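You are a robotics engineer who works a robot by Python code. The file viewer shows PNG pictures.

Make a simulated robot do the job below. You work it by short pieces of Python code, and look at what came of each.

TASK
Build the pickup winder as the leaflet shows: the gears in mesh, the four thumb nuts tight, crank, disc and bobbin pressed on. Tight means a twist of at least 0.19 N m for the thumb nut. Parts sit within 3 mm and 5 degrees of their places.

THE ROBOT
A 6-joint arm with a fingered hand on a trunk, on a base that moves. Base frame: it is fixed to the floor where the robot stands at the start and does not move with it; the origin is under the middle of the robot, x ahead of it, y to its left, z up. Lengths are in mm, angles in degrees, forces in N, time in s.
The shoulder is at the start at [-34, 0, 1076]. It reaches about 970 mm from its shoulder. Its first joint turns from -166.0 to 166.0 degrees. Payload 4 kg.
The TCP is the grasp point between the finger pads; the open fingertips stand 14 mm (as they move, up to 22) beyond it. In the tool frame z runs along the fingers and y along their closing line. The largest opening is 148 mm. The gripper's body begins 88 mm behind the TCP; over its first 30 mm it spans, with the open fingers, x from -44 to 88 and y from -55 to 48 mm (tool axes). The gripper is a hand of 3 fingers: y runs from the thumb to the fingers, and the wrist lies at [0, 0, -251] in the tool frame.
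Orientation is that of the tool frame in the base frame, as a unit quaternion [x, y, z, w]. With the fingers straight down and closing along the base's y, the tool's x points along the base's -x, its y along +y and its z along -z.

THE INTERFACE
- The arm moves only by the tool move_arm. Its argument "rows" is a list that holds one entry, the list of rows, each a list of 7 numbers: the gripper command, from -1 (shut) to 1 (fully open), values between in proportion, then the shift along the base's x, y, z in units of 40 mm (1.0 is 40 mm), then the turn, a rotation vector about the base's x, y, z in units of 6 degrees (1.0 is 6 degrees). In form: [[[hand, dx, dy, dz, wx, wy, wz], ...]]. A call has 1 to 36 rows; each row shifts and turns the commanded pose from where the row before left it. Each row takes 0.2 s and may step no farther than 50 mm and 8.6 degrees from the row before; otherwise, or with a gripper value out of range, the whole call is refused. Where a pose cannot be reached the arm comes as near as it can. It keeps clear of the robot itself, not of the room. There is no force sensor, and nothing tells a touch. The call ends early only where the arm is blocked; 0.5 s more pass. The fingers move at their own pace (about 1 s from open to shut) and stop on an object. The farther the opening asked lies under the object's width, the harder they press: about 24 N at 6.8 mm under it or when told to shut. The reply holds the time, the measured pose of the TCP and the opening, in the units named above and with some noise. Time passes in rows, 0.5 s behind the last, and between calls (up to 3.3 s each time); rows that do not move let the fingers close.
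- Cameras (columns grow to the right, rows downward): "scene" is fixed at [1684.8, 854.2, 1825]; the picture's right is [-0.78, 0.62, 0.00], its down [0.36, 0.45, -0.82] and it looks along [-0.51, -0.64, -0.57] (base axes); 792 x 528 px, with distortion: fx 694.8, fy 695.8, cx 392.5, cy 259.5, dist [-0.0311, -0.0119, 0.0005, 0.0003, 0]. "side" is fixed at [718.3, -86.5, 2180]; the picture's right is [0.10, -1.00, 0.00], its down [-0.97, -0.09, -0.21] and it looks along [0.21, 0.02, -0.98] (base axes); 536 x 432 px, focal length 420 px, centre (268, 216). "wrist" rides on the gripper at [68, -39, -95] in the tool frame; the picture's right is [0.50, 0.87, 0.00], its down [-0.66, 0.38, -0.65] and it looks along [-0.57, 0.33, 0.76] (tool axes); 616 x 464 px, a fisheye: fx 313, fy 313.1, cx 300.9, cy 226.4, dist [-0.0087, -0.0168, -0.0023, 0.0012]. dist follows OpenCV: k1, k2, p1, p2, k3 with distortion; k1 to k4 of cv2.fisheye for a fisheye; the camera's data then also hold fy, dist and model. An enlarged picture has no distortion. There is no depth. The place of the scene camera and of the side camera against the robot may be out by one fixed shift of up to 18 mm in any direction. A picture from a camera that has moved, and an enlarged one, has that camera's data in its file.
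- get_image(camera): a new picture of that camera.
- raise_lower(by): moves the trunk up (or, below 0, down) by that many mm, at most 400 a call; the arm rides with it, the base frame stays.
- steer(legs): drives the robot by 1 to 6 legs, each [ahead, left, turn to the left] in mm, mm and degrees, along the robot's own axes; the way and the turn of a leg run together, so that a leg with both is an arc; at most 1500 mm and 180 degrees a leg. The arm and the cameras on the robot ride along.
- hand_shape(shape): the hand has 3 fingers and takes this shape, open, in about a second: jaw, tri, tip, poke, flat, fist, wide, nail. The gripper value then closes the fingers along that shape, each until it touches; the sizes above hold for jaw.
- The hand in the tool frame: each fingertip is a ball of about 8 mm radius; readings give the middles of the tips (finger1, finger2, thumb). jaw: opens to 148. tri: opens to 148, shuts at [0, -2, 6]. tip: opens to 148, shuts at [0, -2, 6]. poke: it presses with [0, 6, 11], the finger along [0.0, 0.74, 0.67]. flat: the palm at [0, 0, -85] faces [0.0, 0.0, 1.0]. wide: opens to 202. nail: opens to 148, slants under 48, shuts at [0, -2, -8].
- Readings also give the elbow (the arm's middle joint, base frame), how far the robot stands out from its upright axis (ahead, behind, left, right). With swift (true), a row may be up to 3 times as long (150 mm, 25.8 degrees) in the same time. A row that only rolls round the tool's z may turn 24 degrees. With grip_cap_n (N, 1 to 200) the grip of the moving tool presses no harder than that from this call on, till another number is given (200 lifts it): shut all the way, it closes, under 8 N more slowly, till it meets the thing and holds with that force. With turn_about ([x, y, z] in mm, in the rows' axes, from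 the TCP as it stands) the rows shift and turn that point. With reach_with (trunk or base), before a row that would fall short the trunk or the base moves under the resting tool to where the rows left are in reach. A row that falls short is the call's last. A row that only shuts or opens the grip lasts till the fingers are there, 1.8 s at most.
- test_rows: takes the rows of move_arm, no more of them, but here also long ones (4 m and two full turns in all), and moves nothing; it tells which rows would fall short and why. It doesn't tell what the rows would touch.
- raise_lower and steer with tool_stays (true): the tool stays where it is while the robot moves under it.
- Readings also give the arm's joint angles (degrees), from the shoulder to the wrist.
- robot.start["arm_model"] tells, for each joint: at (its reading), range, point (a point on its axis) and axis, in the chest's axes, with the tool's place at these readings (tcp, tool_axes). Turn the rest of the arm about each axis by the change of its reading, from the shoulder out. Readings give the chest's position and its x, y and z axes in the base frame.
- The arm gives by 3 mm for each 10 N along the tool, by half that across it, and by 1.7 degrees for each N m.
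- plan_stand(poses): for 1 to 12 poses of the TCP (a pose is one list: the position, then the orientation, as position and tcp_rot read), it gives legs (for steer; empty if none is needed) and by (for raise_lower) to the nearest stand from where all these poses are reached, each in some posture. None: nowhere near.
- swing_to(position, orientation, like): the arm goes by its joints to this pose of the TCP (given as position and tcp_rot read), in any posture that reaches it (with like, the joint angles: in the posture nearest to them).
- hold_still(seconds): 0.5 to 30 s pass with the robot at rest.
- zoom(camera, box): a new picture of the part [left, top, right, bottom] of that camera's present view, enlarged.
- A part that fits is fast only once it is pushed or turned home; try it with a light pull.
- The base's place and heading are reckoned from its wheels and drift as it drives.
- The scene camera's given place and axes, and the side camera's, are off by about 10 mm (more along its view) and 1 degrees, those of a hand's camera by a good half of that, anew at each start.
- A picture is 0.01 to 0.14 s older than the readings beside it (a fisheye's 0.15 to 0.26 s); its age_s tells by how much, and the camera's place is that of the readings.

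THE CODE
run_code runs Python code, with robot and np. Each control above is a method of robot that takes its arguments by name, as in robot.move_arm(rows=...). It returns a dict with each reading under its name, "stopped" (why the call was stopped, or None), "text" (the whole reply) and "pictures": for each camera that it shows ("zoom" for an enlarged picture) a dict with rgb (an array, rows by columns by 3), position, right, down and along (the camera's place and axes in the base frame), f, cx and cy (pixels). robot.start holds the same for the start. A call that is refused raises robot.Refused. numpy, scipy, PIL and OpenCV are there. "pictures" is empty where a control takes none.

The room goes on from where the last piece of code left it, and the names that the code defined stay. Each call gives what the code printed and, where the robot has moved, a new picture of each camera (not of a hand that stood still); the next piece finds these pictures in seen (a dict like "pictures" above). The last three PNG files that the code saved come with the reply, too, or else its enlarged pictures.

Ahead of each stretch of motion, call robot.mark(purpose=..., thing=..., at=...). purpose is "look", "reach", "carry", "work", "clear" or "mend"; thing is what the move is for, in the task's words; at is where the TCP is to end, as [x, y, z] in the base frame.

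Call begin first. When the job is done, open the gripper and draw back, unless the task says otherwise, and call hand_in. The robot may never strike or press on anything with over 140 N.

Request:
begin()

```text
The code runs in /workdir/runs/start0.
time_s: 0.0
position: [140.5, -399.2, 1124.7]
tcp_rot: [0.001, 1.0, 0.0, 0.0]
width: 147.8
shape: jaw
fingertips: [[71.6, 41.2, 6.4], [-71.0, 41.3, 5.7], [0.3, -81.7, 5.7]]
joint angles: [72.8, 5.3, 0.0, 98.4, 9.6, 73.6, -165.3]
elbow: [50.0, -66.9, 1437.5]
trunk travel left (down, up): [-228.0, 88.0]
robot x, y, heading: [0.1, 1.4, -0.2]
stands out: [260.0, 301.0, 358.0, 490.0]
chest position: [-63.6, -0.7, 1081.2]
chest axes: [[0.986, 0.0, -0.1669], [0.0, 1.0, 0.0], [0.1669, 0.0, 0.986]]
at 0 s; pictures: scene, wrist, side
```

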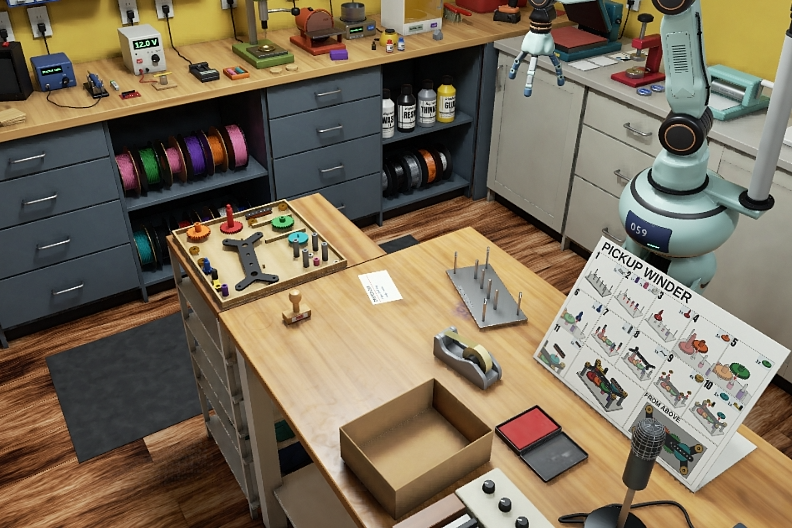

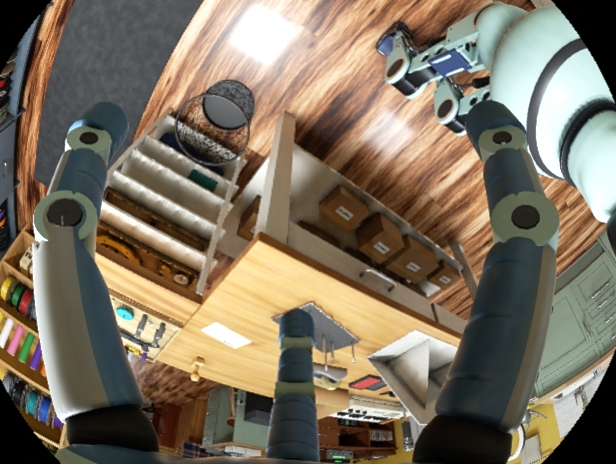

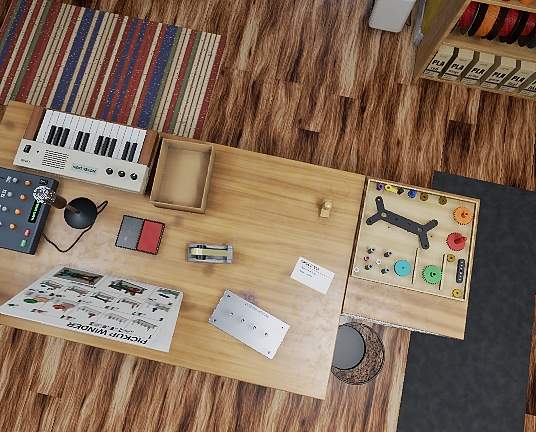

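```python
from PIL import Image
import json
print(robot.start.keys())
print(robot.start['arm_model'])
for k,v in robot.start['pictures'].items():
    print(k,{a:(b if a!='rgb' else b.shape) for a,b in v.items()})
def Z(cam,box,name=None):
    r=robot.zoom(camera=cam,box=box)
    p=r['pictures']['zoom']
    if name: Image.fromarray(p['rgb']).save(name)
    return p
p=Z('scene',[530,230,792,500],'a.png'); print(p['rgb'].shape)
```

```text
dict_keys(['stopped', 'text', 'time_s', 'position', 'tcp_rot', 'width', 'shape', 'fingertips', 'joint angles', 'elbow', 'trunk travel left (down, up)', 'robot x, y, heading', 'stands out', 'chest position', 'chest axes', 'pictures', 'arm_model'])
{'at': [72.85, 5.33, 0.0, 98.4, 9.58, 73.61, -165.3], 'range': [[-164.0, 164.0], [-84.0, 118.0], [0.0, 0.0], [2.0, 147.0], [-164.0, 164.0], [-115.0, 115.0], [-172.0, 172.0]], 'point': [[30.0, 0.0, -167.5], [30.0, 0.0, 0.0], [33.1, -10.0, 111.8], [51.4, -69.4, 369.2], [85.8, -180.7, 379.9], [153.1, -398.8, 324.2], [164.8, -398.8, 255.1]], 'axis': [[0.0, 0.0, -1.0], [0.9555, 0.295, 0.0], [0.0, 0.0, 0.0], [0.9555, 0.295, 0.0], [0.2865, -0.9282, -0.2373], [0.9538, 0.2531, 0.1616], [0.1671, -0.0002, -0.9859]], 'slides': [False, False, False, False, False, False, False], 'tcp': [195.0, -398.9, 77.0], 'tool_axes': [[-0.9859, 0.0006, -0.1671], [0.0006, 1.0, -0.0001], [0.1671, -0.0002, -0.9859]]}
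scene {'position': array([1684.8,  854.2, 1825. ]), 'right': array([-0.7828,  0.6223,  0.    ]), 'down': array([ 0.3553,  0.4469, -0.821 ]), 'along': array([-0.5109, -0.6427, -0.5709]), 'f': 694.8, 'cx': 392.5, 'cy': 259.5, 'fy': 695.8, 'dist': array([-0.0311, -0.0119,  0.0005,  0.0003,  0.    ]), 'model': 'radial', 'age_s': 0.05, 'rgb': (528, 792, 3)}
wrist {'position': array([  72.4, -438.3, 1219.2]), 'right': array([-0.4986,  0.8668,  0.0014]), 'down': array([0.6563, 0.3764, 0.654 ]), 'along': array([ 0.5664,  0.327 , -0.7565]), 'f': 313.0, 'cx': 300.9, 'cy': 226.4, 'fy': 313.1, 'dist': array([-0.0087, -0.0168, -0.0023,  0.0012]), 'model': 'fisheye', 'age_s': 0.231, 'rgb': (464, 616, 3)}
side {'position': array([ 718.3,  -86.5, 2180. ]), 'right': array([ 0.0964, -0.9953,  0.    ]), 'down': array([-0.9728, -0.0942, -0.2118]), 'along': array([ 0.2108,  0.0204, -0.9773]), 'f': 420.1, 'cx': 268.0, 'cy': 216.0, 'age_s': 0.021, 'rgb': (432, 536, 3)}
(524, 792, 3)
at 0 s; pictures: a.png
```

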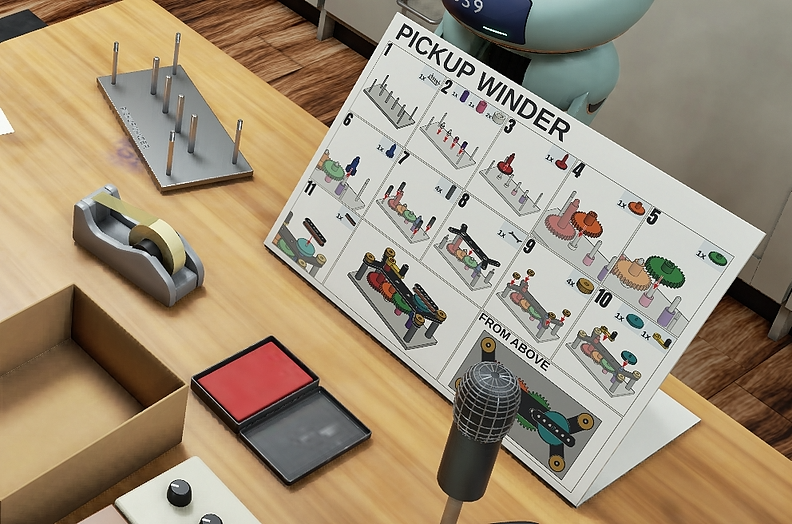

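```python
p=Z('scene',[570,255,670,321],'a.png')
p=Z('scene',[640,290,772,378],'b.png')
p=Z('scene',[660,340,780,420],'c.png')
```

```text
at 0 s; pictures: a.png, b.png, c.png
```

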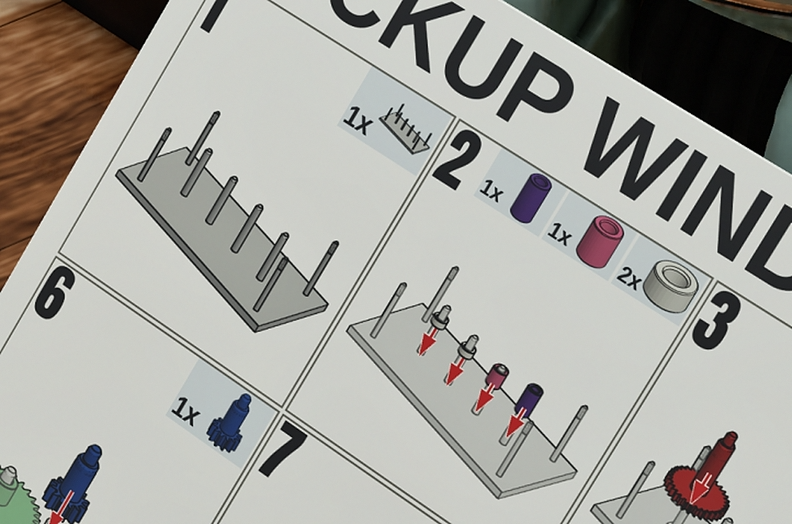

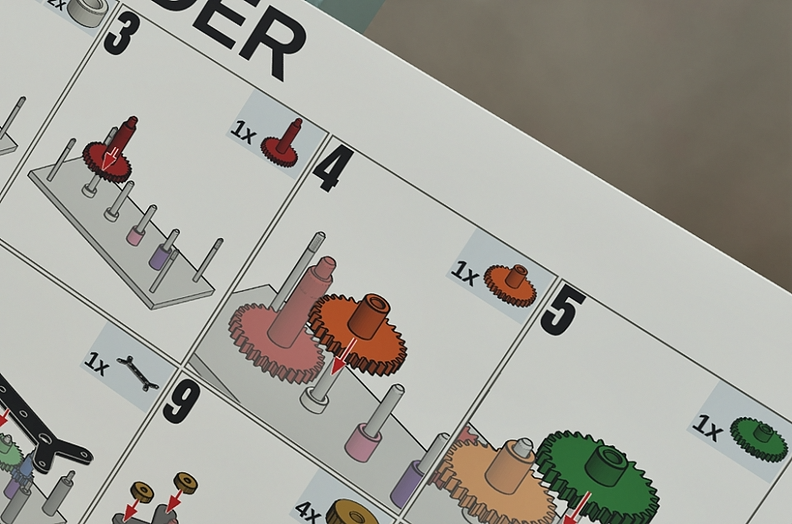

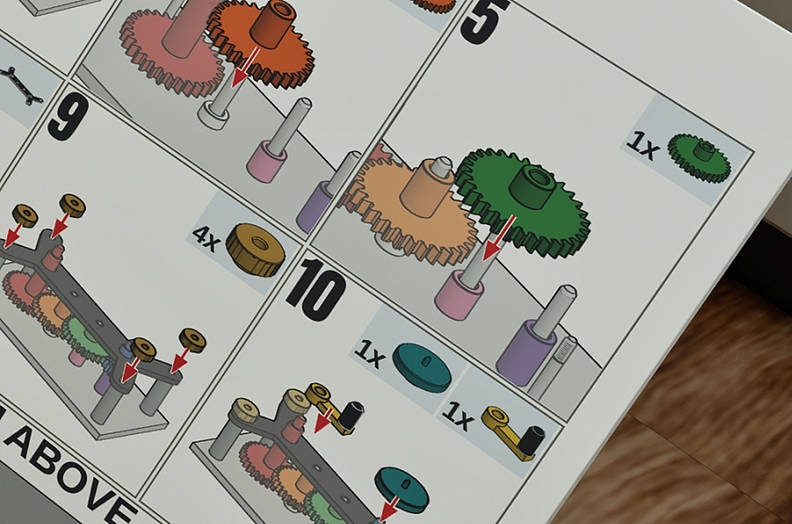

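```python
p=Z('scene',[545,298,655,372],'a.png')
p=Z('scene',[615,335,725,408],'b.png')
p=Z('scene',[530,335,650,415],'c.png')
```

```text
at 0 s; pictures: a.png, b.png, c.png
```

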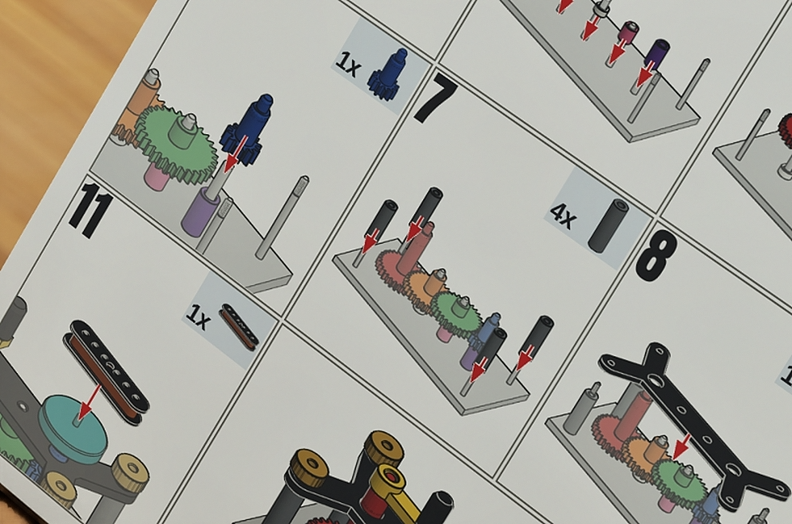

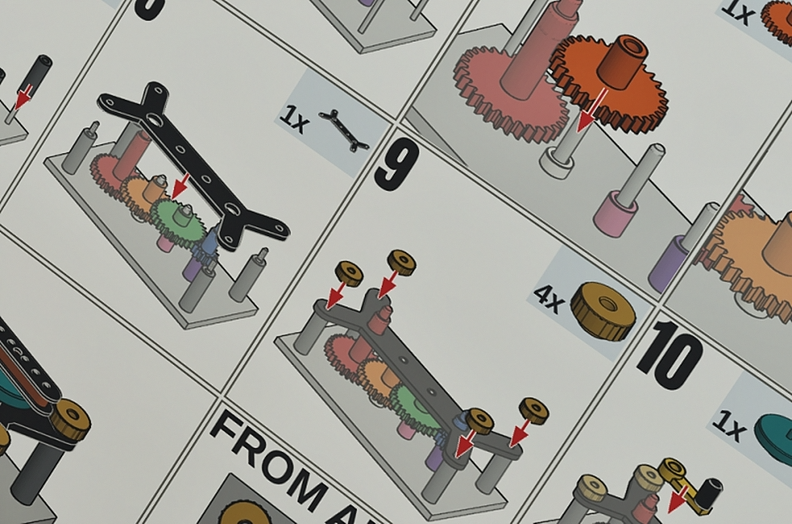

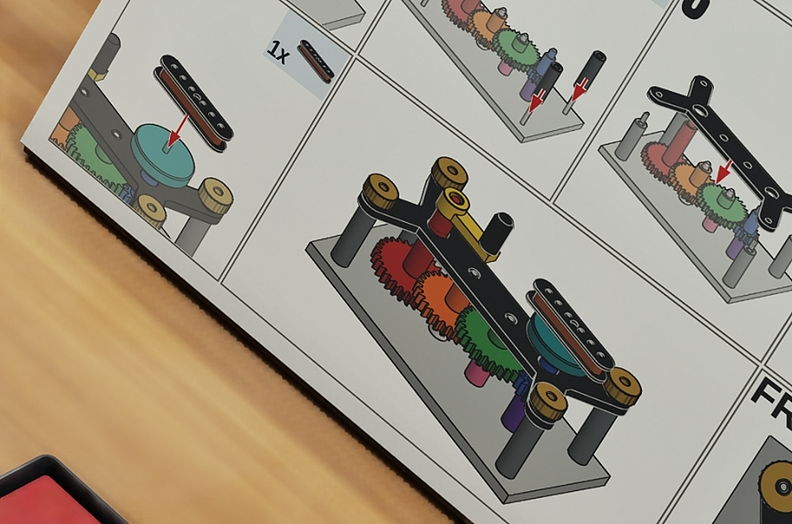

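```python
p=Z('scene',[665,375,755,440],'a.png')
p=Z('scene',[610,395,740,485],'b.png')
p=Z('side',[0,255,190,360],'c.png')
```

```text
at 0 s; pictures: a.png, b.png, c.png
```

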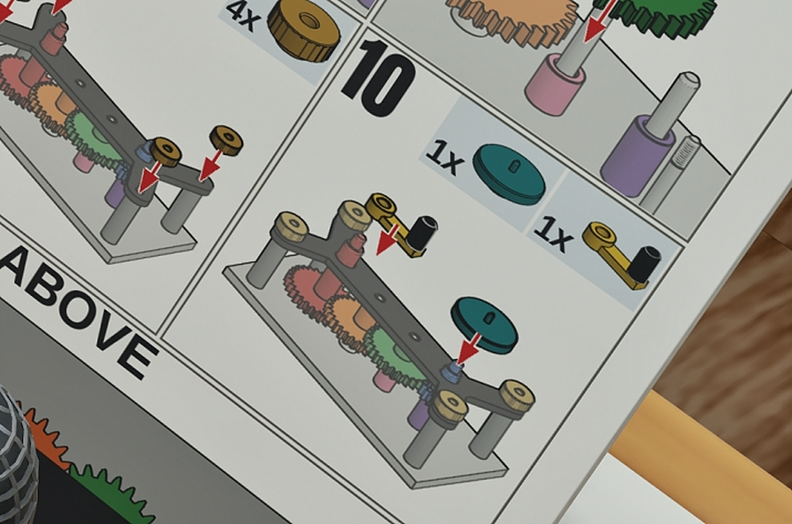

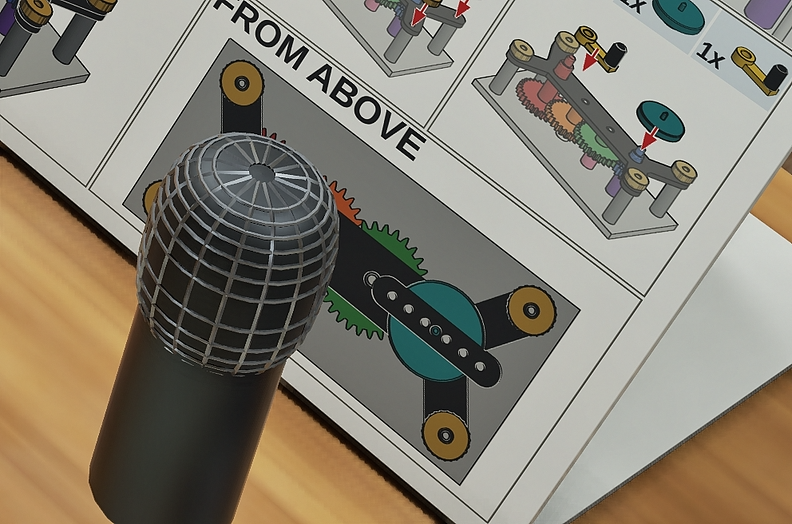

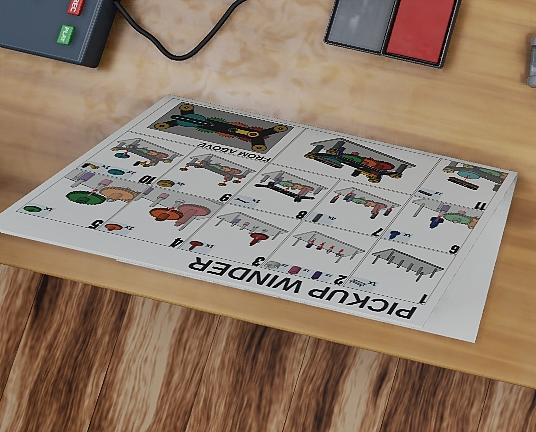

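```python
p=Z('scene',[165,190,355,315],'a.png')
p=Z('side',[345,170,490,305],'b.png')
p=Z('side',[195,280,305,368],'c.png')
```

```text
at 0 s; pictures: a.png, b.png, c.png
```

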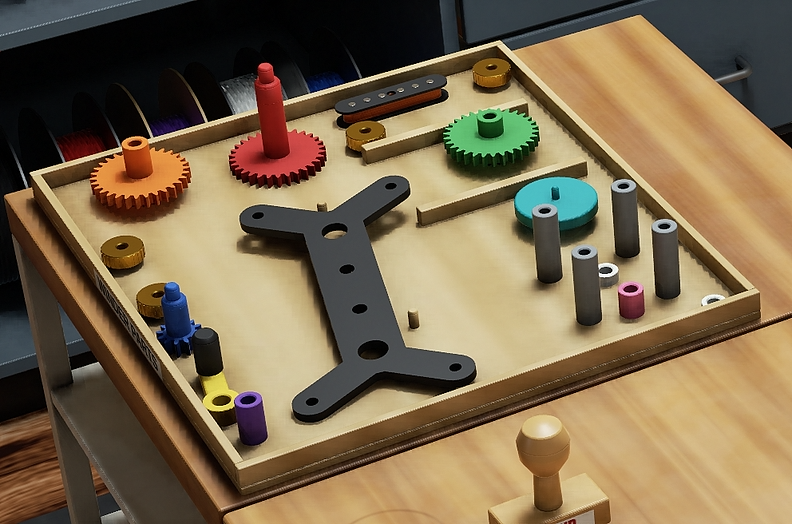

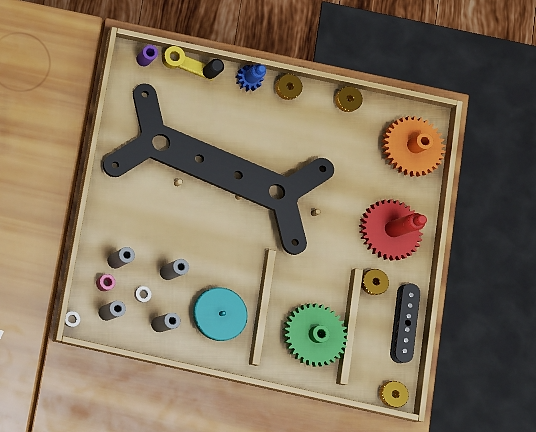

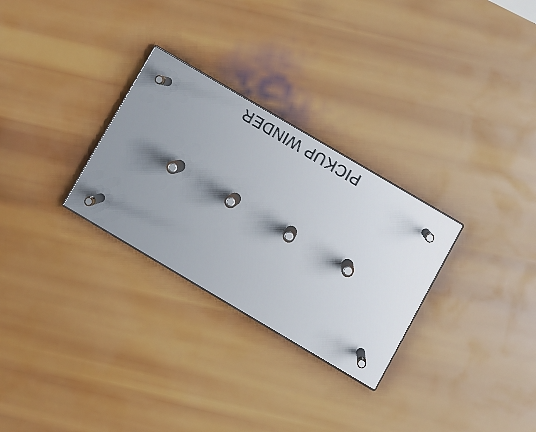

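```python
import cv2, pickle, os
from scipy.spatial.transform import Rotation as Rot
P={}
def Z(cam,box,name=None,key=None):
    r=robot.zoom(camera=cam,box=box)
    p=r['pictures']['zoom']
    if name: Image.fromarray(p['rgb']).save(name)
    if key: P[key]=p
    return p
def info(p): return {a:(b if a!='rgb' else b.shape) for a,b in p.items()}
p=Z('scene',[425,243,557,331],'a.png','sc_base'); print(info(p))
p=Z('side',[204,287,294,360],'b.png','sd_base'); print(info(p))
p=Z('side',[40,258,130,330],'c.png','sd_leaf'); print(info(p))
```

```text
{'position': array([1684.8,  854.2, 1825. ]), 'right': array([-0.7828,  0.6223,  0.    ]), 'down': array([ 0.3553,  0.4469, -0.821 ]), 'along': array([-0.5109, -0.6427, -0.5709]), 'f': 4131.8, 'cx': -190.8, 'cy': 98.3, 'age_s': 0.05, 'rgb': (524, 792, 3)}
{'position': array([ 718.3,  -86.5, 2180. ]), 'right': array([ 0.0964, -0.9953,  0.    ]), 'down': array([-0.9728, -0.0942, -0.2118]), 'along': array([ 0.2108,  0.0204, -0.9773]), 'f': 2486.1, 'cx': 380.4, 'cy': -420.2, 'age_s': 0.021, 'rgb': (432, 536, 3)}
{'position': array([ 718.3,  -86.5, 2180. ]), 'right': array([ 0.0964, -0.9953,  0.    ]), 'down': array([-0.9728, -0.0942, -0.2118]), 'along': array([ 0.2108,  0.0204, -0.9773]), 'f': 2502.0, 'cx': 1357.9, 'cy': -248.5, 'age_s': 0.021, 'rgb': (432, 536, 3)}
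at 0 s; pictures: a.png, b.png, c.png
```

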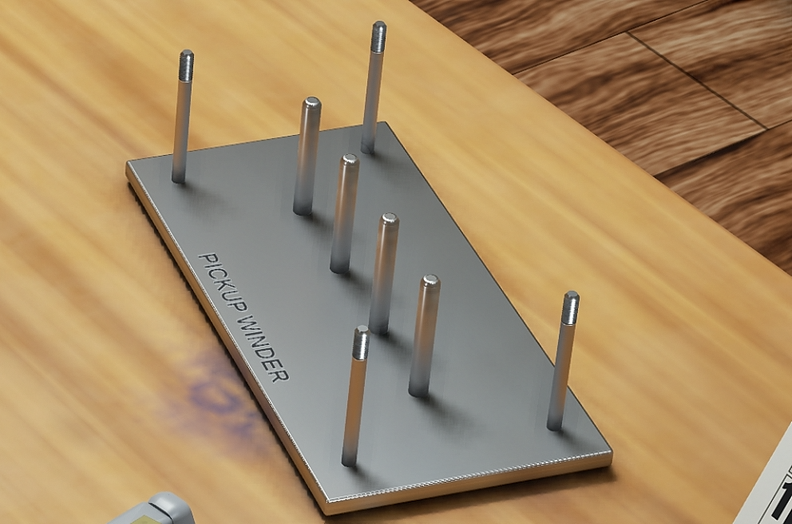

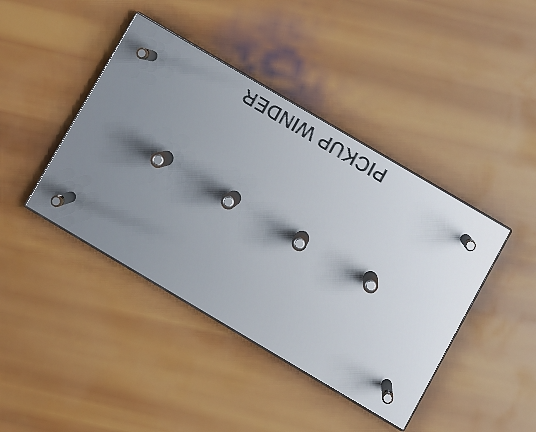

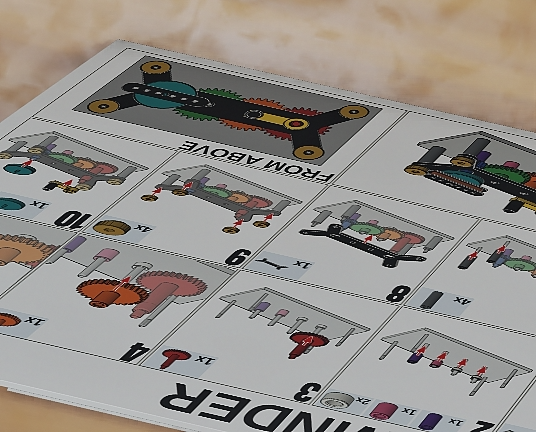

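```python
def ray(p,u,v):
    x=(u-p['cx'])/p['f']; y=(v-p['cy'])/p.get('fy',p['f'])
    if p.get('model')=='fisheye':
        K=np.array([[p['f'],0,p['cx']],[0,p['fy'],p['cy']],[0,0,1.]])
        x,y=cv2.fisheye.undistortPoints(np.array([[[u,v]]],float),K,np.array(p['dist'],float))[0,0]
    elif p.get('model')=='radial':
        K=np.array([[p['f'],0,p['cx']],[0,p['fy'],p['cy']],[0,0,1.]])
        x,y=cv2.undistortPoints(np.array([[[u,v]]],float),K,np.array(p['dist'],float))[0,0]
    d=np.array(p['along'])+x*np.array(p['right'])+y*np.array(p['down'])
    return np.array(p['position'],float),d/np.linalg.norm(d)
def tri(*rs):
    A=np.zeros((3,3));b=np.zeros(3)
    for o,d in rs:
        M=np.eye(3)-np.outer(d,d);A+=M;b+=M@o
    X=np.linalg.solve(A,b)
    return X,[float(np.linalg.norm(np.cross(X-o,d))) for o,d in rs]
def onz(r,z):
    o,d=r; return o+d*(z-o[2])/d[2]
np.set_printoptions(precision=2,suppress=True,linewidth=160)
a=P['sc_base'];b=P['sd_base']
pts={'studA':((187,53),(470,245)),'studB':((379,24),(387,398)),'ax1':((312,101),(370,285)),'ax2':((350,159),(299,243)),'ax3':((390,217),(228,201)),'ax4':((431,279),(157,160)),'studC':((362,329),(142,53)),'studD':((572,295),(57,201)),
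'c1':((127,161),(511,231)),'c2':((386,122),(403,430)),'c3':((612,451),(26,204)),'c4':((329,501),(137,12))}
for k,(u,v) in pts.items():
    print(k,*tri(ray(a,*u),ray(b,*v)))
sc=robot.start['pictures']['scene'];sd=robot.start['pictures']['side']
print('table corner',*tri(ray(sc,472,227),ray(sd,325,399)))
print('table corner far',*tri(ray(sc,220,314),ray(sd,366,176)))
p=Z('scene',[165,195,297,283],'a.png','sc_t1')
p=Z('scene',[240,190,372,278],'b.png','sc_t2')
p=Z('scene',[165,235,297,323],'c.png','sc_t3')
```

```text
studA [ 669.72 -148.29  861.99] [14.1498605876893, 14.149860587689275]
studB [ 591.5  -113.7   862.71] [14.821251335496928, 14.821251335497093]
ax1 [644.53 -99.31 853.96] [14.174860158193924, 14.174860158193844]
ax2 [661.47 -60.58 854.04] [13.77147991198874, 13.771479911988598]
ax3 [678.55 -21.66 855.46] [13.34276399968049, 13.342763999680647]
ax4 [695.43  17.23 856.03] [13.241891445838137, 13.241891445838077]
studC [748.28  30.93 865.39] [12.605292000102963, 12.605292000103027]
studD [669.95  65.29 865.37] [12.824125759646902, 12.824125759646822]
c1 [ 676.62 -172.58  796.05] [14.705081168754012, 14.705081168754097]
c2 [ 569.3  -124.48  796.84] [14.762026422838932, 14.762026422838966]
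c3 [663.91  89.6  801.11] [12.739397211474284, 12.739397211474305]
c4 [770.84  42.65 800.37] [12.404632117153813, 12.404632117153723]
table corner [ 465.62 -298.89  780.82] [12.396088957203041, 12.396088957202887]
table corner far [1204.37 -390.36  778.96] [10.584157840454965, 10.584157840455045]
at 0 s; pictures: a.png, b.png, c.png
```

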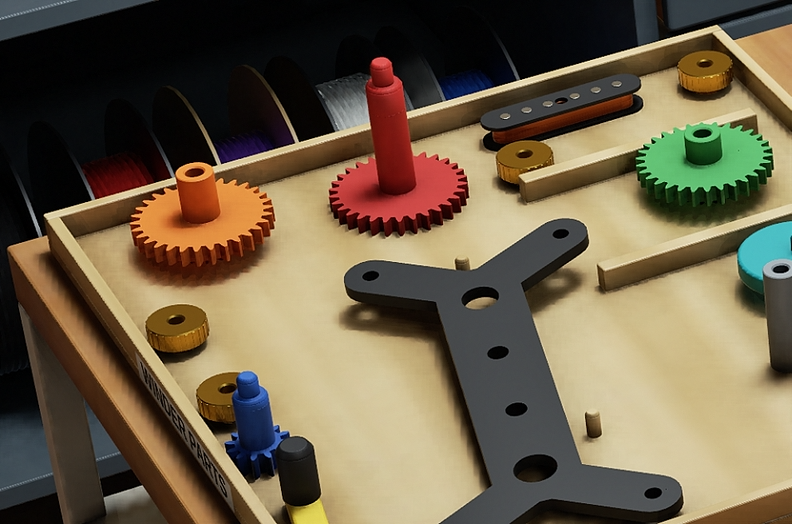

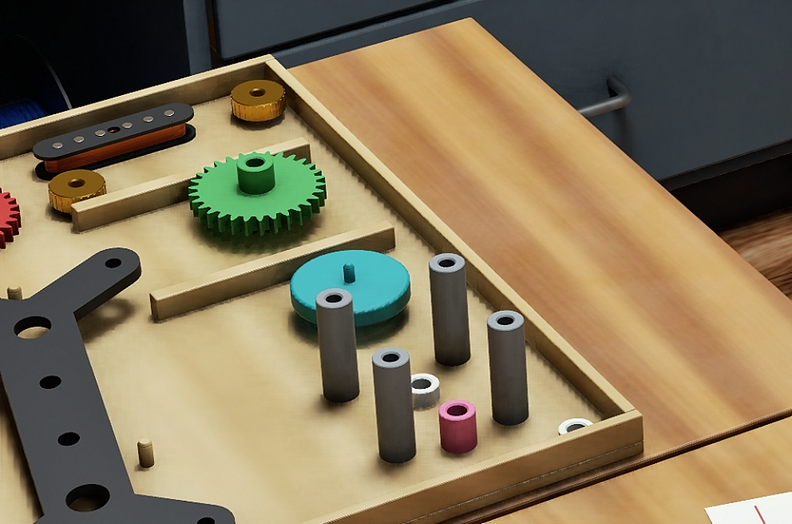

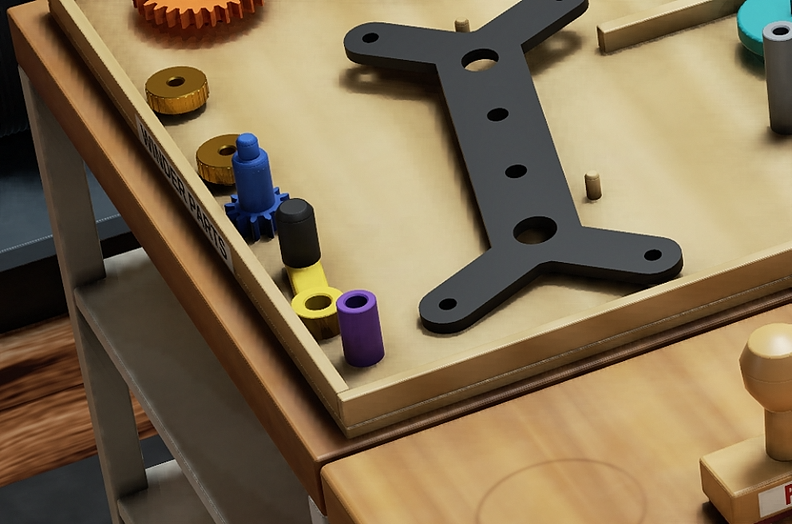

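```python
p=Z('side',[360,172,450,244],'a.png','sd_t1')
p=Z('side',[345,228,435,300],'b.png','sd_t2')
p=Z('side',[400,230,490,302],'c.png','sd_t3')
p=Z('side',[400,180,490,252],None,'sd_t4')
```

```text
at 0 s; pictures: a.png, b.png, c.png
```

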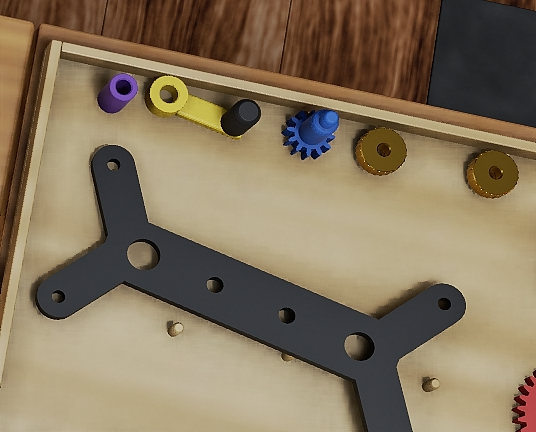

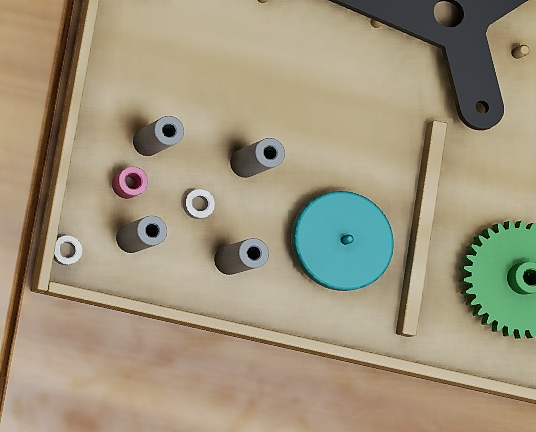

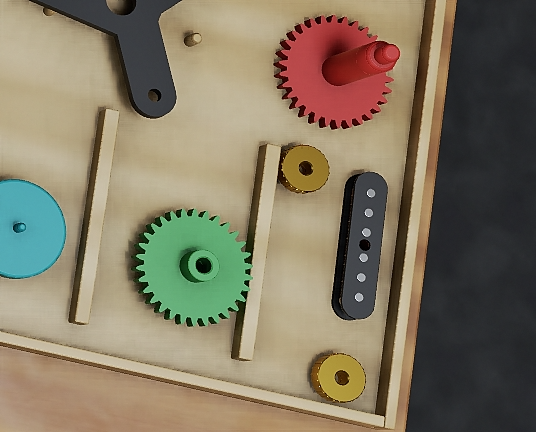

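```python
p=Z('scene',[470,0,620,100],'a.png','sc_hand0'); print(info(p))
p=Z('wrist',[255,290,375,380],'b.png','wr_base0'); print(info(p))
p=Z('wrist',[90,220,290,400],'c.png','wr_tray0'); print(info(p))
print(robot.start['text'])
```

```text
{'position': array([1684.8,  854.2, 1825. ]), 'right': array([-0.78,  0.62,  0.  ]), 'down': array([ 0.36,  0.45, -0.82]), 'along': array([-0.51, -0.64, -0.57]), 'f': 3572.7, 'cx': -393.6, 'cy': 1344.7, 'age_s': 0.05, 'rgb': (524, 792, 3)}
{'position': array([  72.4, -438.3, 1219.2]), 'right': array([-0.5 ,  0.87,  0.  ]), 'down': array([0.66, 0.38, 0.65]), 'along': array([ 0.57,  0.33, -0.76]), 'f': 1445.3, 'cx': 233.6, 'cy': -237.1, 'age_s': 0.231, 'rgb': (616, 616, 3)}
{'position': array([  72.4, -438.3, 1219.2]), 'right': array([-0.5 ,  0.87,  0.  ]), 'down': array([0.66, 0.38, 0.65]), 'along': array([ 0.57,  0.33, -0.76]), 'f': 672.9, 'cx': 639.2, 'cy': 52.9, 'age_s': 0.231, 'rgb': (616, 616, 3)}
time_s: 0.0
position: [140.5, -399.2, 1124.7]
tcp_rot: [0.001, 1.0, 0.0, 0.0]
width: 147.8
shape: jaw
fingertips: [[71.6, 41.2, 6.4], [-71.0, 41.3, 5.7], [0.3, -81.7, 5.7]]
joint angles: [72.8, 5.3, 0.0, 98.4, 9.6, 73.6, -165.3]
elbow: [50.0, -66.9, 1437.5]
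trunk travel left (down, up): [-228.0, 88.0]
robot x, y, heading: [0.1, 1.4, -0.2]
stands out: [260.0, 301.0, 358.0, 490.0]
chest position: [-63.6, -0.7, 1081.2]
chest axes: [[0.986, 0.0, -0.1669], [0.0, 1.0, 0.0], [0.1669, 0.0, 0.986]]
at 0 s; pictures: a.png, b.png, c.png
```

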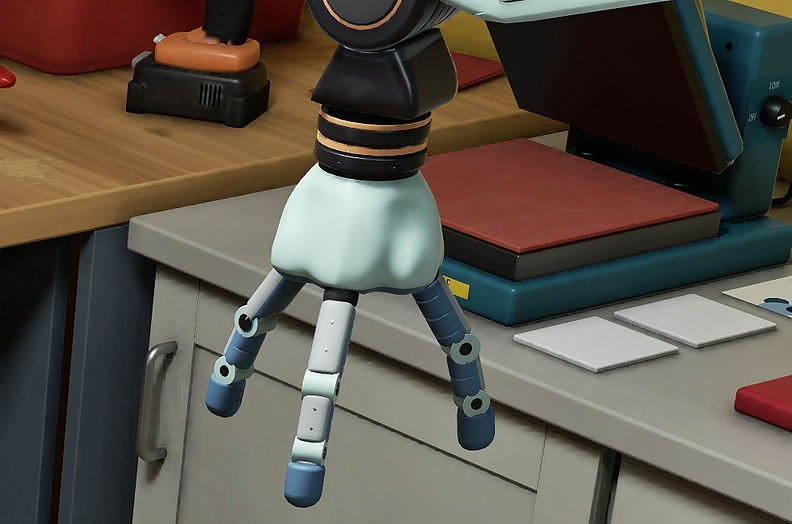

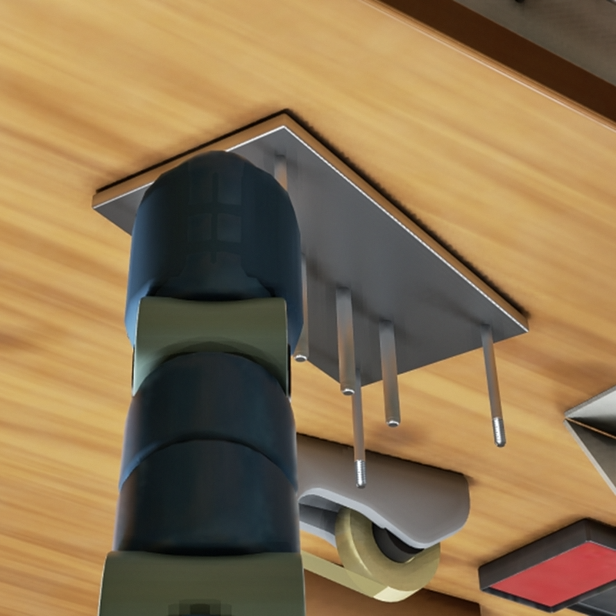

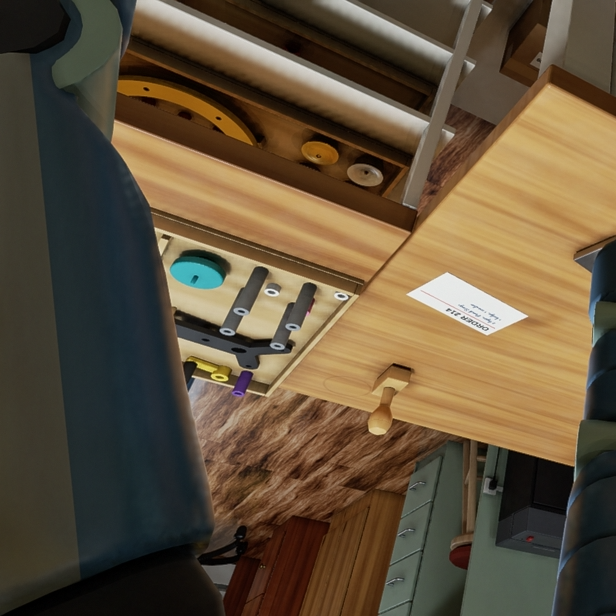

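```python
from scipy.optimize import least_squares
from PIL import ImageDraw
def crop(p,box,s=4,name='a.png',step=10,marks=None):
    im=Image.fromarray(p['rgb'] if isinstance(p,dict) else p).crop(box)
    im=im.resize((im.width*s,im.height*s),Image.BICUBIC)
    d=ImageDraw.Draw(im)
    if step:
      for x in range((box[0]//step+1)*step,box[2],step):
        X=(x-box[0]+.5)*s; d.line([(X,0),(X,6)],fill=(255,255,0)); 
        if x%(2*step)==0: d.text((X+2,6),str(x),fill=(255,255,0))
      for y in range((box[1]//step+1)*step,box[3],step):
        Y=(y-box[1]+.5)*s; d.line([(0,Y),(6,Y)],fill=(255,255,0))
        if y%(2*step)==0: d.text((8,Y-5),str(y),fill=(255,255,0))
    for m in (marks if marks is not None else []):
        X=(m[0]-box[0]+.5)*s;Y=(m[1]-box[1]+.5)*s
        d.ellipse([X-1,Y-1,X+1,Y+1],fill=(255,0,255))
    if name: im.save(name)
    return im
P['sc0']=sc;P['sd0']=sd;P['wr0']=robot.start['pictures']['wrist']
p=Z('side',[290,290,420,420],'a.png','sd_corner')
p=Z('scene',[330,200,500,313],'b.png','sc_corner')
p=Z('wrist',[150,60,330,260],'c.png','wr_corner')
```

```text
at 0 s; pictures: a.png, b.png, c.png
```

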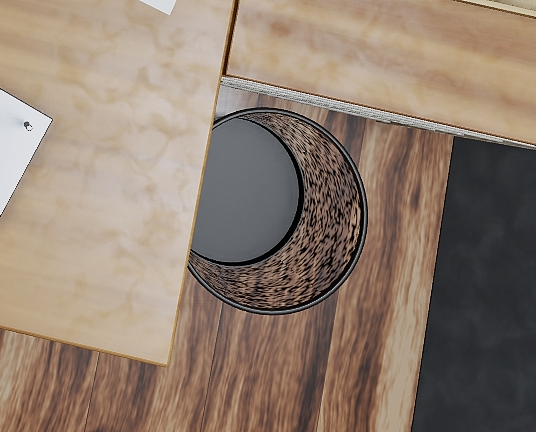

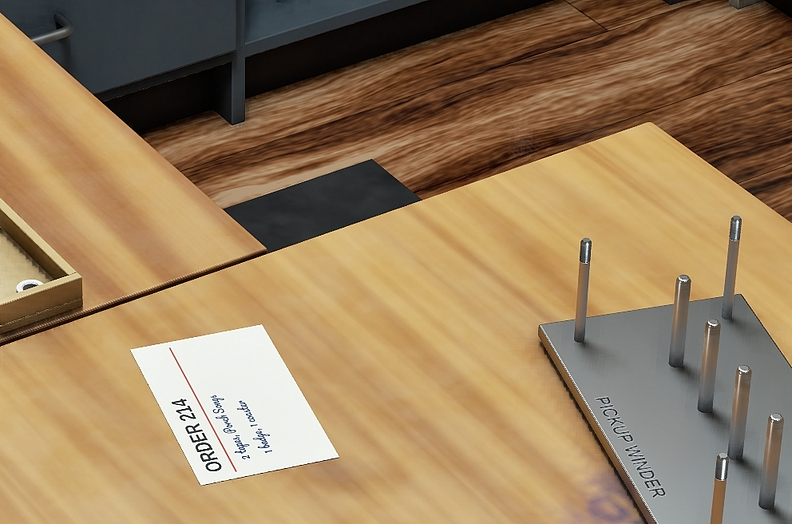

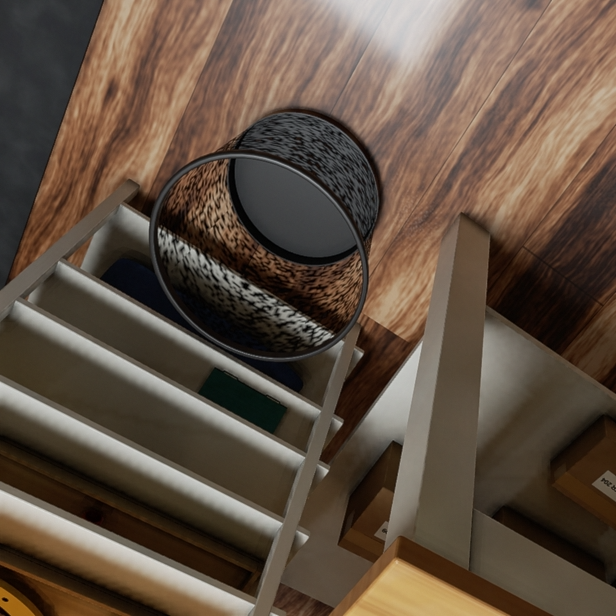

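```python
p=Z('side',[270,240,360,312],'a.png','sd_card')
p=Z('wrist',[100,285,180,365],'b.png','wr_tray1')
p=Z('side',[400,180,490,252],'c.png','sd_t4')
```

```text
at 0 s; pictures: a.png, b.png, c.png
```

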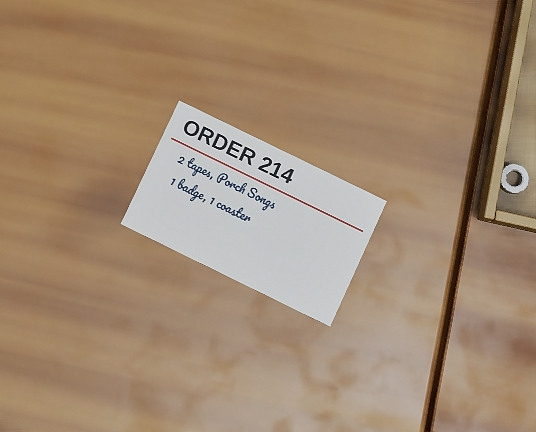

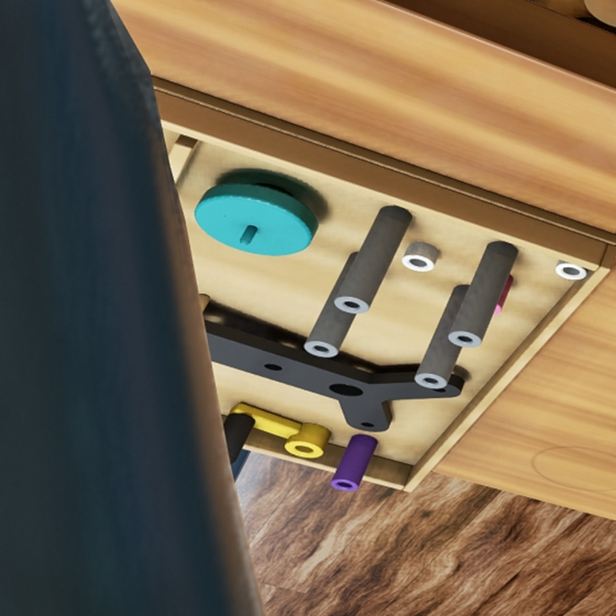

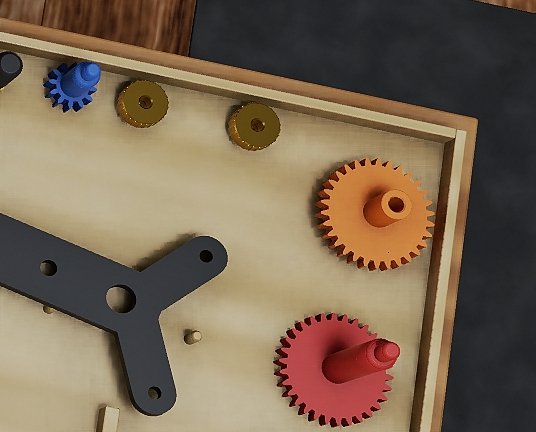

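```python
CAL={'sc':np.zeros(6),'sd':np.zeros(6),'wr':np.zeros(6)}
def camof(p):
    pos=np.array(p['position'])
    if abs(pos[2]-1825)<1 and abs(pos[0]-1684.8)<1: return 'sc'
    if abs(pos[2]-2180)<1: return 'sd'
    return 'wr'
def pose(p,cal=None):
    cal=cal or CAL; c=cal[camof(p)]
    R=np.array([p['right'],p['down'],p['along']],float).T
    U,_,Vt=np.linalg.svd(R);R=U@Vt
    return np.array(p['position'],float)+R@c[:3], R@Rot.from_rotvec(np.radians(c[3:])).as_matrix()
def norm_xy(p,u,v):
    x=(u-p['cx'])/p['f']; y=(v-p['cy'])/p.get('fy',p['f'])
    if p.get('model') in('fisheye','radial'):
        K=np.array([[p['f'],0,p['cx']],[0,p['fy'],p['cy']],[0,0,1.]])
        fn=cv2.fisheye.undistortPoints if p['model']=='fisheye' else cv2.undistortPoints
        x,y=fn(np.array([[[u,v]]],float),K,np.array(p['dist'],float))[0,0]
    return x,y
def ray(p,u,v,cal=None):
    if isinstance(p,str): p=P[p]
    o,R=pose(p,cal); x,y=norm_xy(p,u,v); d=R@np.array([x,y,1.]); return o,d/np.linalg.norm(d)
def proj(p,X,cal=None):
    if isinstance(p,str): p=P[p]
    o,R=pose(p,cal); X=np.asarray(X,float); c=(X-o)@R
    x=c[...,0]/c[...,2]; y=c[...,1]/c[...,2]
    if p.get('model')=='fisheye':
        r=np.hypot(c[...,0],c[...,1])+1e-12; th=np.arctan2(r,c[...,2]); k=p['dist']
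        td=th*(1+k[0]*th**2+k[1]*th**4+k[2]*th**6+k[3]*th**8); x=c[...,0]/r*td; y=c[...,1]/r*td
    elif p.get('model')=='radial':
        k=p['dist']; r2=x*x+y*y; s=1+k[0]*r2+k[1]*r2**2+k[4]*r2**3
        x,y=x*s+2*k[2]*x*y+k[3]*(r2+2*x*x), y*s+k[2]*(r2+2*y*y)+2*k[3]*x*y
    return np.stack([x*p['f']+p['cx'],y*p.get('fy',p['f'])+p['cy']],-1)
OBS=[]
def ob(name,**kw):
    for k,uv in kw.items(): OBS.append((k,name,uv))
for k,(u,v) in pts.items(): ob(k,sc_base=u,sd_base=v)
for k,uv in dict(studD=(500,441),studC=(361,484),ax4=(393,423),ax3=(347,390),ax2=(301,357),c2=(285,126),c3=(527,331),c1=(93,208)).items(): ob(k,wr_base0=uv)
ob('tc',wr_tray0=(549,82),sc_corner=(650,122),sd_corner=(167,363))
ob('k1',wr_tray0=(447,272),sc_corner=(262,324),sd_card=(331,326))
ob('k2',wr_tray0=(528,316),sc_corner=(339,457),sd_card=(121,224))
ob('k3',wr_tray0=(487,335),sc_corner=(201,485),sd_card=(179,100))
ob('k4',wr_tray0=(406,294),sc_corner=(131,349),sd_card=(386,201))
ob('g1',wr_tray1=(351,304),sc_t2=(447,262),sd_t2=(254,253))
ob('g2',wr_tray1=(465,338),sc_t2=(506,320),sd_t2=(152,230))
ob('g3',wr_tray1=(321,349),sc_t2=(334,298),sd_t2=(270,152))
ob('g4',wr_tray1=(431,381),sc_t2=(391,357),sd_t2=(169,130))
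ob('w1',wr_tray1=(419,263),sc_t2=(422,383),sd_t2=(200,203))
ob('w2',wr_tray1=(571,271),sc_t2=(576,427),sd_t2=(68,249))
ob('pink',sc_t2=(457,410),sd_t2=(133,181))
ob('purple',wr_tray1=(345,485),sc_t3=(357,301),sd_t1=(123,87))
ob('crankhub',wr_tray1=(304,448),sc_t3=(316,302),sd_t1=(169,94))
ob('knob',sc_t3=(295,207),sd_t1=(247,113))
ob('blue',sc_t3=(247,138),sd_t1=(329,118))
ob('n1',sc_t3=(227,151),sd_t1=(384,149))
ob('n2',sc_t3=(177,81),sd_t1=(496,172))
ob('n3',sc_t1=(526,153),sd_t3=(306,168))
ob('n4',sc_t1=(705,63),sd_t3=(342,377))
ob('orange',sc_t1=(194,172),sd_t4=(396,204))
ob('red',sc_t1=(381,63),sd_t3=(391,52))
ob('green',sc_t1=(703,133),sd_t3=(204,265))
ob('disc',sc_t2=(349,266),sd_t2=(349,239),wr_tray1=(245,241))
ob('bob',sc_t1=(561,100),sd_t3=(365,245))
ob('bA',sc_t3=(448,303),sd_t1=(113,164),wr_tray1=(368,424))
ob('bB',sc_t3=(653,255),sd_t1=(58,296))
ob('b1',sc_t3=(535,230),sd_t1=(143,254),wr_tray1=(346,389))
ob('b2',sc_t3=(516,171),sd_t1=(215,285),wr_tray1=(274,367))
ob('b3',sc_t3=(497,114),sd_t1=(287,315))
ob('b4',sc_t3=(480,59),sd_t1=(359,346))
ob('bC',sc_t1=(370,276),sd_t1=(445,303))
ob('bD',sc_t1=(560,234),sd_t3=(154,95))
ob('peg1',sc_t3=(592,177),sd_t1=(179,327))
ob('peg3',sc_t1=(462,260),sd_t1=(435,383))
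KNOWN={'f1_0':(68.9,-358,1118.3),'f2_0':(211.5,-357.9,1119),'th_0':(140.2,-480.9,1119)}
ob('f1_0',sc_hand0=(476,436));ob('f2_0',sc_hand0=(303,493));ob('th_0',sc_hand0=(223,403))
LEVEL=[['tc','k1','k2','k3','k4'],['c1','c2','c3','c4'],['studA','studB','studC','studD'],['g1','g2','g3','g4'],['n1','n2','n3','n4']]
def bundle(verbose=True):
    names=sorted({n for _,n,_ in OBS})
    X0=[]
    for n in names:
        if n in KNOWN: X0.append(KNOWN[n])
        else: X0.append(tri(*[ray(k,*uv) for k,m,uv in OBS if m==n])[0])
    ix={n:i for i,n in enumerate(names)}
    keys=sorted({k for k,_,_ in OBS})
    grp={k:([ix[n] for kk,n,_ in OBS if kk==k],np.array([uv for kk,_,uv in OBS if kk==k],float)) for k in keys}
    def res(x):
        cal={'sc':x[:6],'sd':x[6:12],'wr':x[12:18]}; X=x[18:].reshape(-1,3); r=[]
        for k in keys:
            i,uv=grp[k]; r.append((proj(k,X[i],cal)-uv).ravel()/1.0)
        r.append(x[:18]/np.array([15,15,18,1,1,1]*2+[4,4,4,.6,.6,.6]))
        for n,v in KNOWN.items(): r.append((X[ix[n]]-v)/1.0)
        for L in LEVEL:
            z=X[[ix[n] for n in L],2]; r.append((z-z.mean())/0.3)
        return np.concatenate(r)
    s=least_squares(res,np.concatenate([CAL['sc'],CAL['sd'],CAL['wr'],np.ravel(X0)]),loss='soft_l1')
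    CAL.update(sc=s.x[:6],sd=s.x[6:12],wr=s.x[12:18]); X=s.x[18:].reshape(-1,3)
    W={n:X[ix[n]] for n in names}
    if verbose:
        print(CAL,s.cost)
        for n in names: print(n,W[n],[(k,np.round(proj(k,W[n])-uv,1).tolist()) for k,m,uv in OBS if m==n])
    return W
W=bundle()
```

```text
{'sc': array([-0.26, -1.28, 17.87,  0.68,  0.75, -0.22]), 'sd': array([16.48,  1.49, -4.89, -0.3 , -0.02, -0.51]), 'wr': array([ 2.59, -0.75,  2.18,  0.37, -0.37, -0.4 ])} 21.14987346077607
ax1 [ 627.68 -109.53  868.64] [('sc_base', [0.3, 0.0]), ('sd_base', [0.3, -0.2])]
ax2 [644.5  -70.92 868.3 ] [('sc_base', [0.4, -0.2]), ('sd_base', [-0.2, -0.3]), ('wr_base0', [-0.4, -0.2])]
ax3 [661.16 -32.72 868.46] [('sc_base', [-0.4, 0.3]), ('sd_base', [0.6, 0.3]), ('wr_base0', [0.9, 0.4])]
ax4 [678.09   6.13 868.8 ] [('sc_base', [0.3, -0.1]), ('sd_base', [0.5, -0.5]), ('wr_base0', [0.2, -0.1])]
b1 [1050.6  -458.57  818.2 ] [('sc_t3', [-0.1, 0.1]), ('sd_t1', [0.4, 0.2]), ('wr_tray1', [0.3, 0.2])]
b2 [1036.8  -498.1   820.93] [('sc_t3', [0.3, -0.1]), ('sd_t1', [-0.4, -0.4]), ('wr_tray1', [-0.5, -0.2])]
b3 [1023.33 -538.05  823.45] [('sc_t3', [0.1, 0.0]), ('sd_t1', [0.1, -0.1])]
b4 [1009.48 -577.31  826.21] [('sc_t3', [0.2, 0.1]), ('sd_t1', [0.1, -0.2])]
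bA [1101.71 -440.22  814.08] [('sc_t3', [0.1, 0.5]), ('sd_t1', [0.3, 0.4]), ('wr_tray1', [-0.1, 0.6])]
bB [1021.58 -412.23  818.74] [('sc_t3', [-0.1, -0.0]), ('sd_t1', [-0.1, 0.1])]
bC [1038.78 -624.2   825.08] [('sc_t1', [-0.2, -0.1]), ('sd_t1', [-0.1, 0.2])]
bD [ 958.39 -595.78  829.95] [('sc_t1', [0.5, 0.2]), ('sd_t3', [0.4, -0.5])]
blue [1131.17 -548.93  849.96] [('sc_t3', [0.8, 0.2]), ('sd_t1', [0.7, -0.9])]
bob [ 890.02 -715.71  819.81] [('sc_t1', [0.5, 0.2]), ('sd_t3', [0.4, -0.4])]
c1 [ 659.94 -181.45  813.3 ] [('sc_base', [0.7, -0.6]), ('sd_base', [-0.2, -1.2]), ('wr_base0', [-0.4, -0.4])]
c2 [ 552.63 -134.39  813.32] [('sc_base', [-0.2, -0.6]), ('sd_base', [-0.5, -0.3]), ('wr_base0', [0.1, -0.3])]
c3 [645.88  78.07 813.44] [('sc_base', [-0.5, 0.2]), ('sd_base', [-0.5, 0.3]), ('wr_base0', [0.1, -0.4])]
c4 [752.72  31.66 813.32] [('sc_base', [-0.2, -0.1]), ('sd_base', [-0.4, 0.1])]
crankhub [1145.41 -468.73  817.97] [('wr_tray1', [-0.5, 0.1]), ('sc_t3', [0.8, 0.4]), ('sd_t1', [0.3, -0.5])]
disc [ 878.41 -525.59  832.57] [('sc_t2', [0.0, -0.2]), ('sd_t2', [-0.0, -0.2]), ('wr_tray1', [0.1, -0.2])]
f1_0 [  68.34 -357.63 1118.93] [('sc_hand0', [-0.4, 0.3])]
f2_0 [ 211.53 -357.8  1118.76] [('sc_hand0', [-0.0, -0.1])]
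g1 [ 862.71 -468.5   856.72] [('wr_tray1', [0.3, 0.0]), ('sc_t2', [-0.2, -0.1]), ('sd_t2', [0.2, 0.1])]
g2 [ 868.92 -414.12  856.69] [('wr_tray1', [0.2, 0.3]), ('sc_t2', [-0.4, -0.1]), ('sd_t2', [-0.1, 0.5])]
g3 [ 917.14 -474.27  856.72] [('wr_tray1', [0.2, -0.2]), ('sc_t2', [-0.4, -0.4]), ('sd_t2', [-0.2, 0.1])]
g4 [ 923.26 -420.07  856.78] [('wr_tray1', [0.2, -0.4]), ('sc_t2', [-0.4, -0.2]), ('sd_t2', [-0.3, 0.1])]
green [ 867.63 -621.89  837.35] [('sc_t1', [-0.3, -0.1]), ('sd_t3', [-0.2, 0.3])]
k1 [ 769.28 -286.92  802.56] [('wr_tray0', [0.0, -0.4]), ('sc_corner', [-0.6, 0.0]), ('sd_card', [-0.4, 0.3])]
k2 [ 812.27 -168.47  802.51] [('wr_tray0', [0.2, -0.4]), ('sc_corner', [-0.0, -0.3]), ('sd_card', [-0.1, -0.2])]
k3 [ 883.11 -193.88  802.54] [('wr_tray0', [0.0, -0.2]), ('sc_corner', [-0.4, -0.0]), ('sd_card', [-0.3, 0.2])]
k4 [ 839.79 -312.    802.55] [('wr_tray0', [0.2, -0.0]), ('sc_corner', [-0.2, 0.2]), ('sd_card', [0.0, 0.2])]
knob [1132.46 -506.98  838.6 ] [('sc_t3', [0.4, 0.1]), ('sd_t1', [0.3, -0.4])]
n1 [1125.23 -589.8   819.63] [('sc_t3', [-0.2, -0.9]), ('sd_t1', [-0.5, -0.1])]
n2 [1118.13 -652.83  819.72] [('sc_t3', [-0.5, -0.3]), ('sd_t1', [-0.5, 0.5])]
n3 [ 928.03 -682.9   819.8 ] [('sc_t1', [-0.5, 0.3]), ('sd_t3', [-0.2, 0.6])]
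n4 [ 817.58 -704.05  819.79] [('sc_t1', [0.0, 0.4]), ('sd_t3', [0.2, 0.1])]
orange [1073.65 -718.52  846.77] [('sc_t1', [0.4, 0.1]), ('sd_t4', [0.3, -0.4])]
peg1 [1011.21 -480.31  816.66] [('sc_t3', [-0.7, -0.2]), ('sd_t1', [-0.6, 0.7])]
peg3 [ 994.83 -622.82  816.99] [('sc_t1', [-0.2, -0.1]), ('sd_t1', [-0.2, 0.2])]
pink [ 898.43 -409.96  824.74] [('sc_t2', [0.2, 0.0]), ('sd_t2', [0.2, -0.1])]
purple [1141.15 -438.18  834.51] [('wr_tray1', [0.1, -0.2]), ('sc_t3', [-0.3, -0.2]), ('sd_t1', [-0.3, 0.1])]
red [ 985.21 -700.98  880.13] [('sc_t1', [-0.1, -0.0]), ('sd_t3', [-0.1, 0.1])]
studA [ 653.07 -157.89  877.37] [('sc_base', [0.1, -0.1]), ('sd_base', [0.1, -0.1])]
studB [ 574.83 -124.08  877.42] [('sc_base', [0.7, 0.2]), ('sd_base', [0.9, -0.3])]
studC [730.64  19.87 877.44] [('sc_base', [0.2, 0.4]), ('sd_base', [0.2, 0.1]), ('wr_base0', [-0.3, 0.0])]
studD [652.35  53.87 877.29] [('sc_base', [0.0, 0.0]), ('sd_base', [0.0, 0.3]), ('wr_base0', [-0.2, 0.6])]
tc [ 451.68 -308.77  802.42] [('wr_tray0', [-0.0, 5.1]), ('sc_corner', [-0.1, -0.0]), ('sd_corner', [0.1, 1.3])]
th_0 [ 140.81 -481.49 1118.82] [('sc_hand0', [0.5, -0.1])]
w1 [ 891.34 -448.93  815.28] [('wr_tray1', [-0.2, -0.1]), ('sc_t2', [-0.1, -0.1]), ('sd_t2', [-0.4, 0.1])]
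w2 [ 858.63 -378.91  815.62] [('wr_tray1', [-0.3, 0.4]), ('sc_t2', [0.2, 0.5]), ('sd_t2', [0.2, 0.3])]
at 0 s; pictures: none, as the robot has not moved
```

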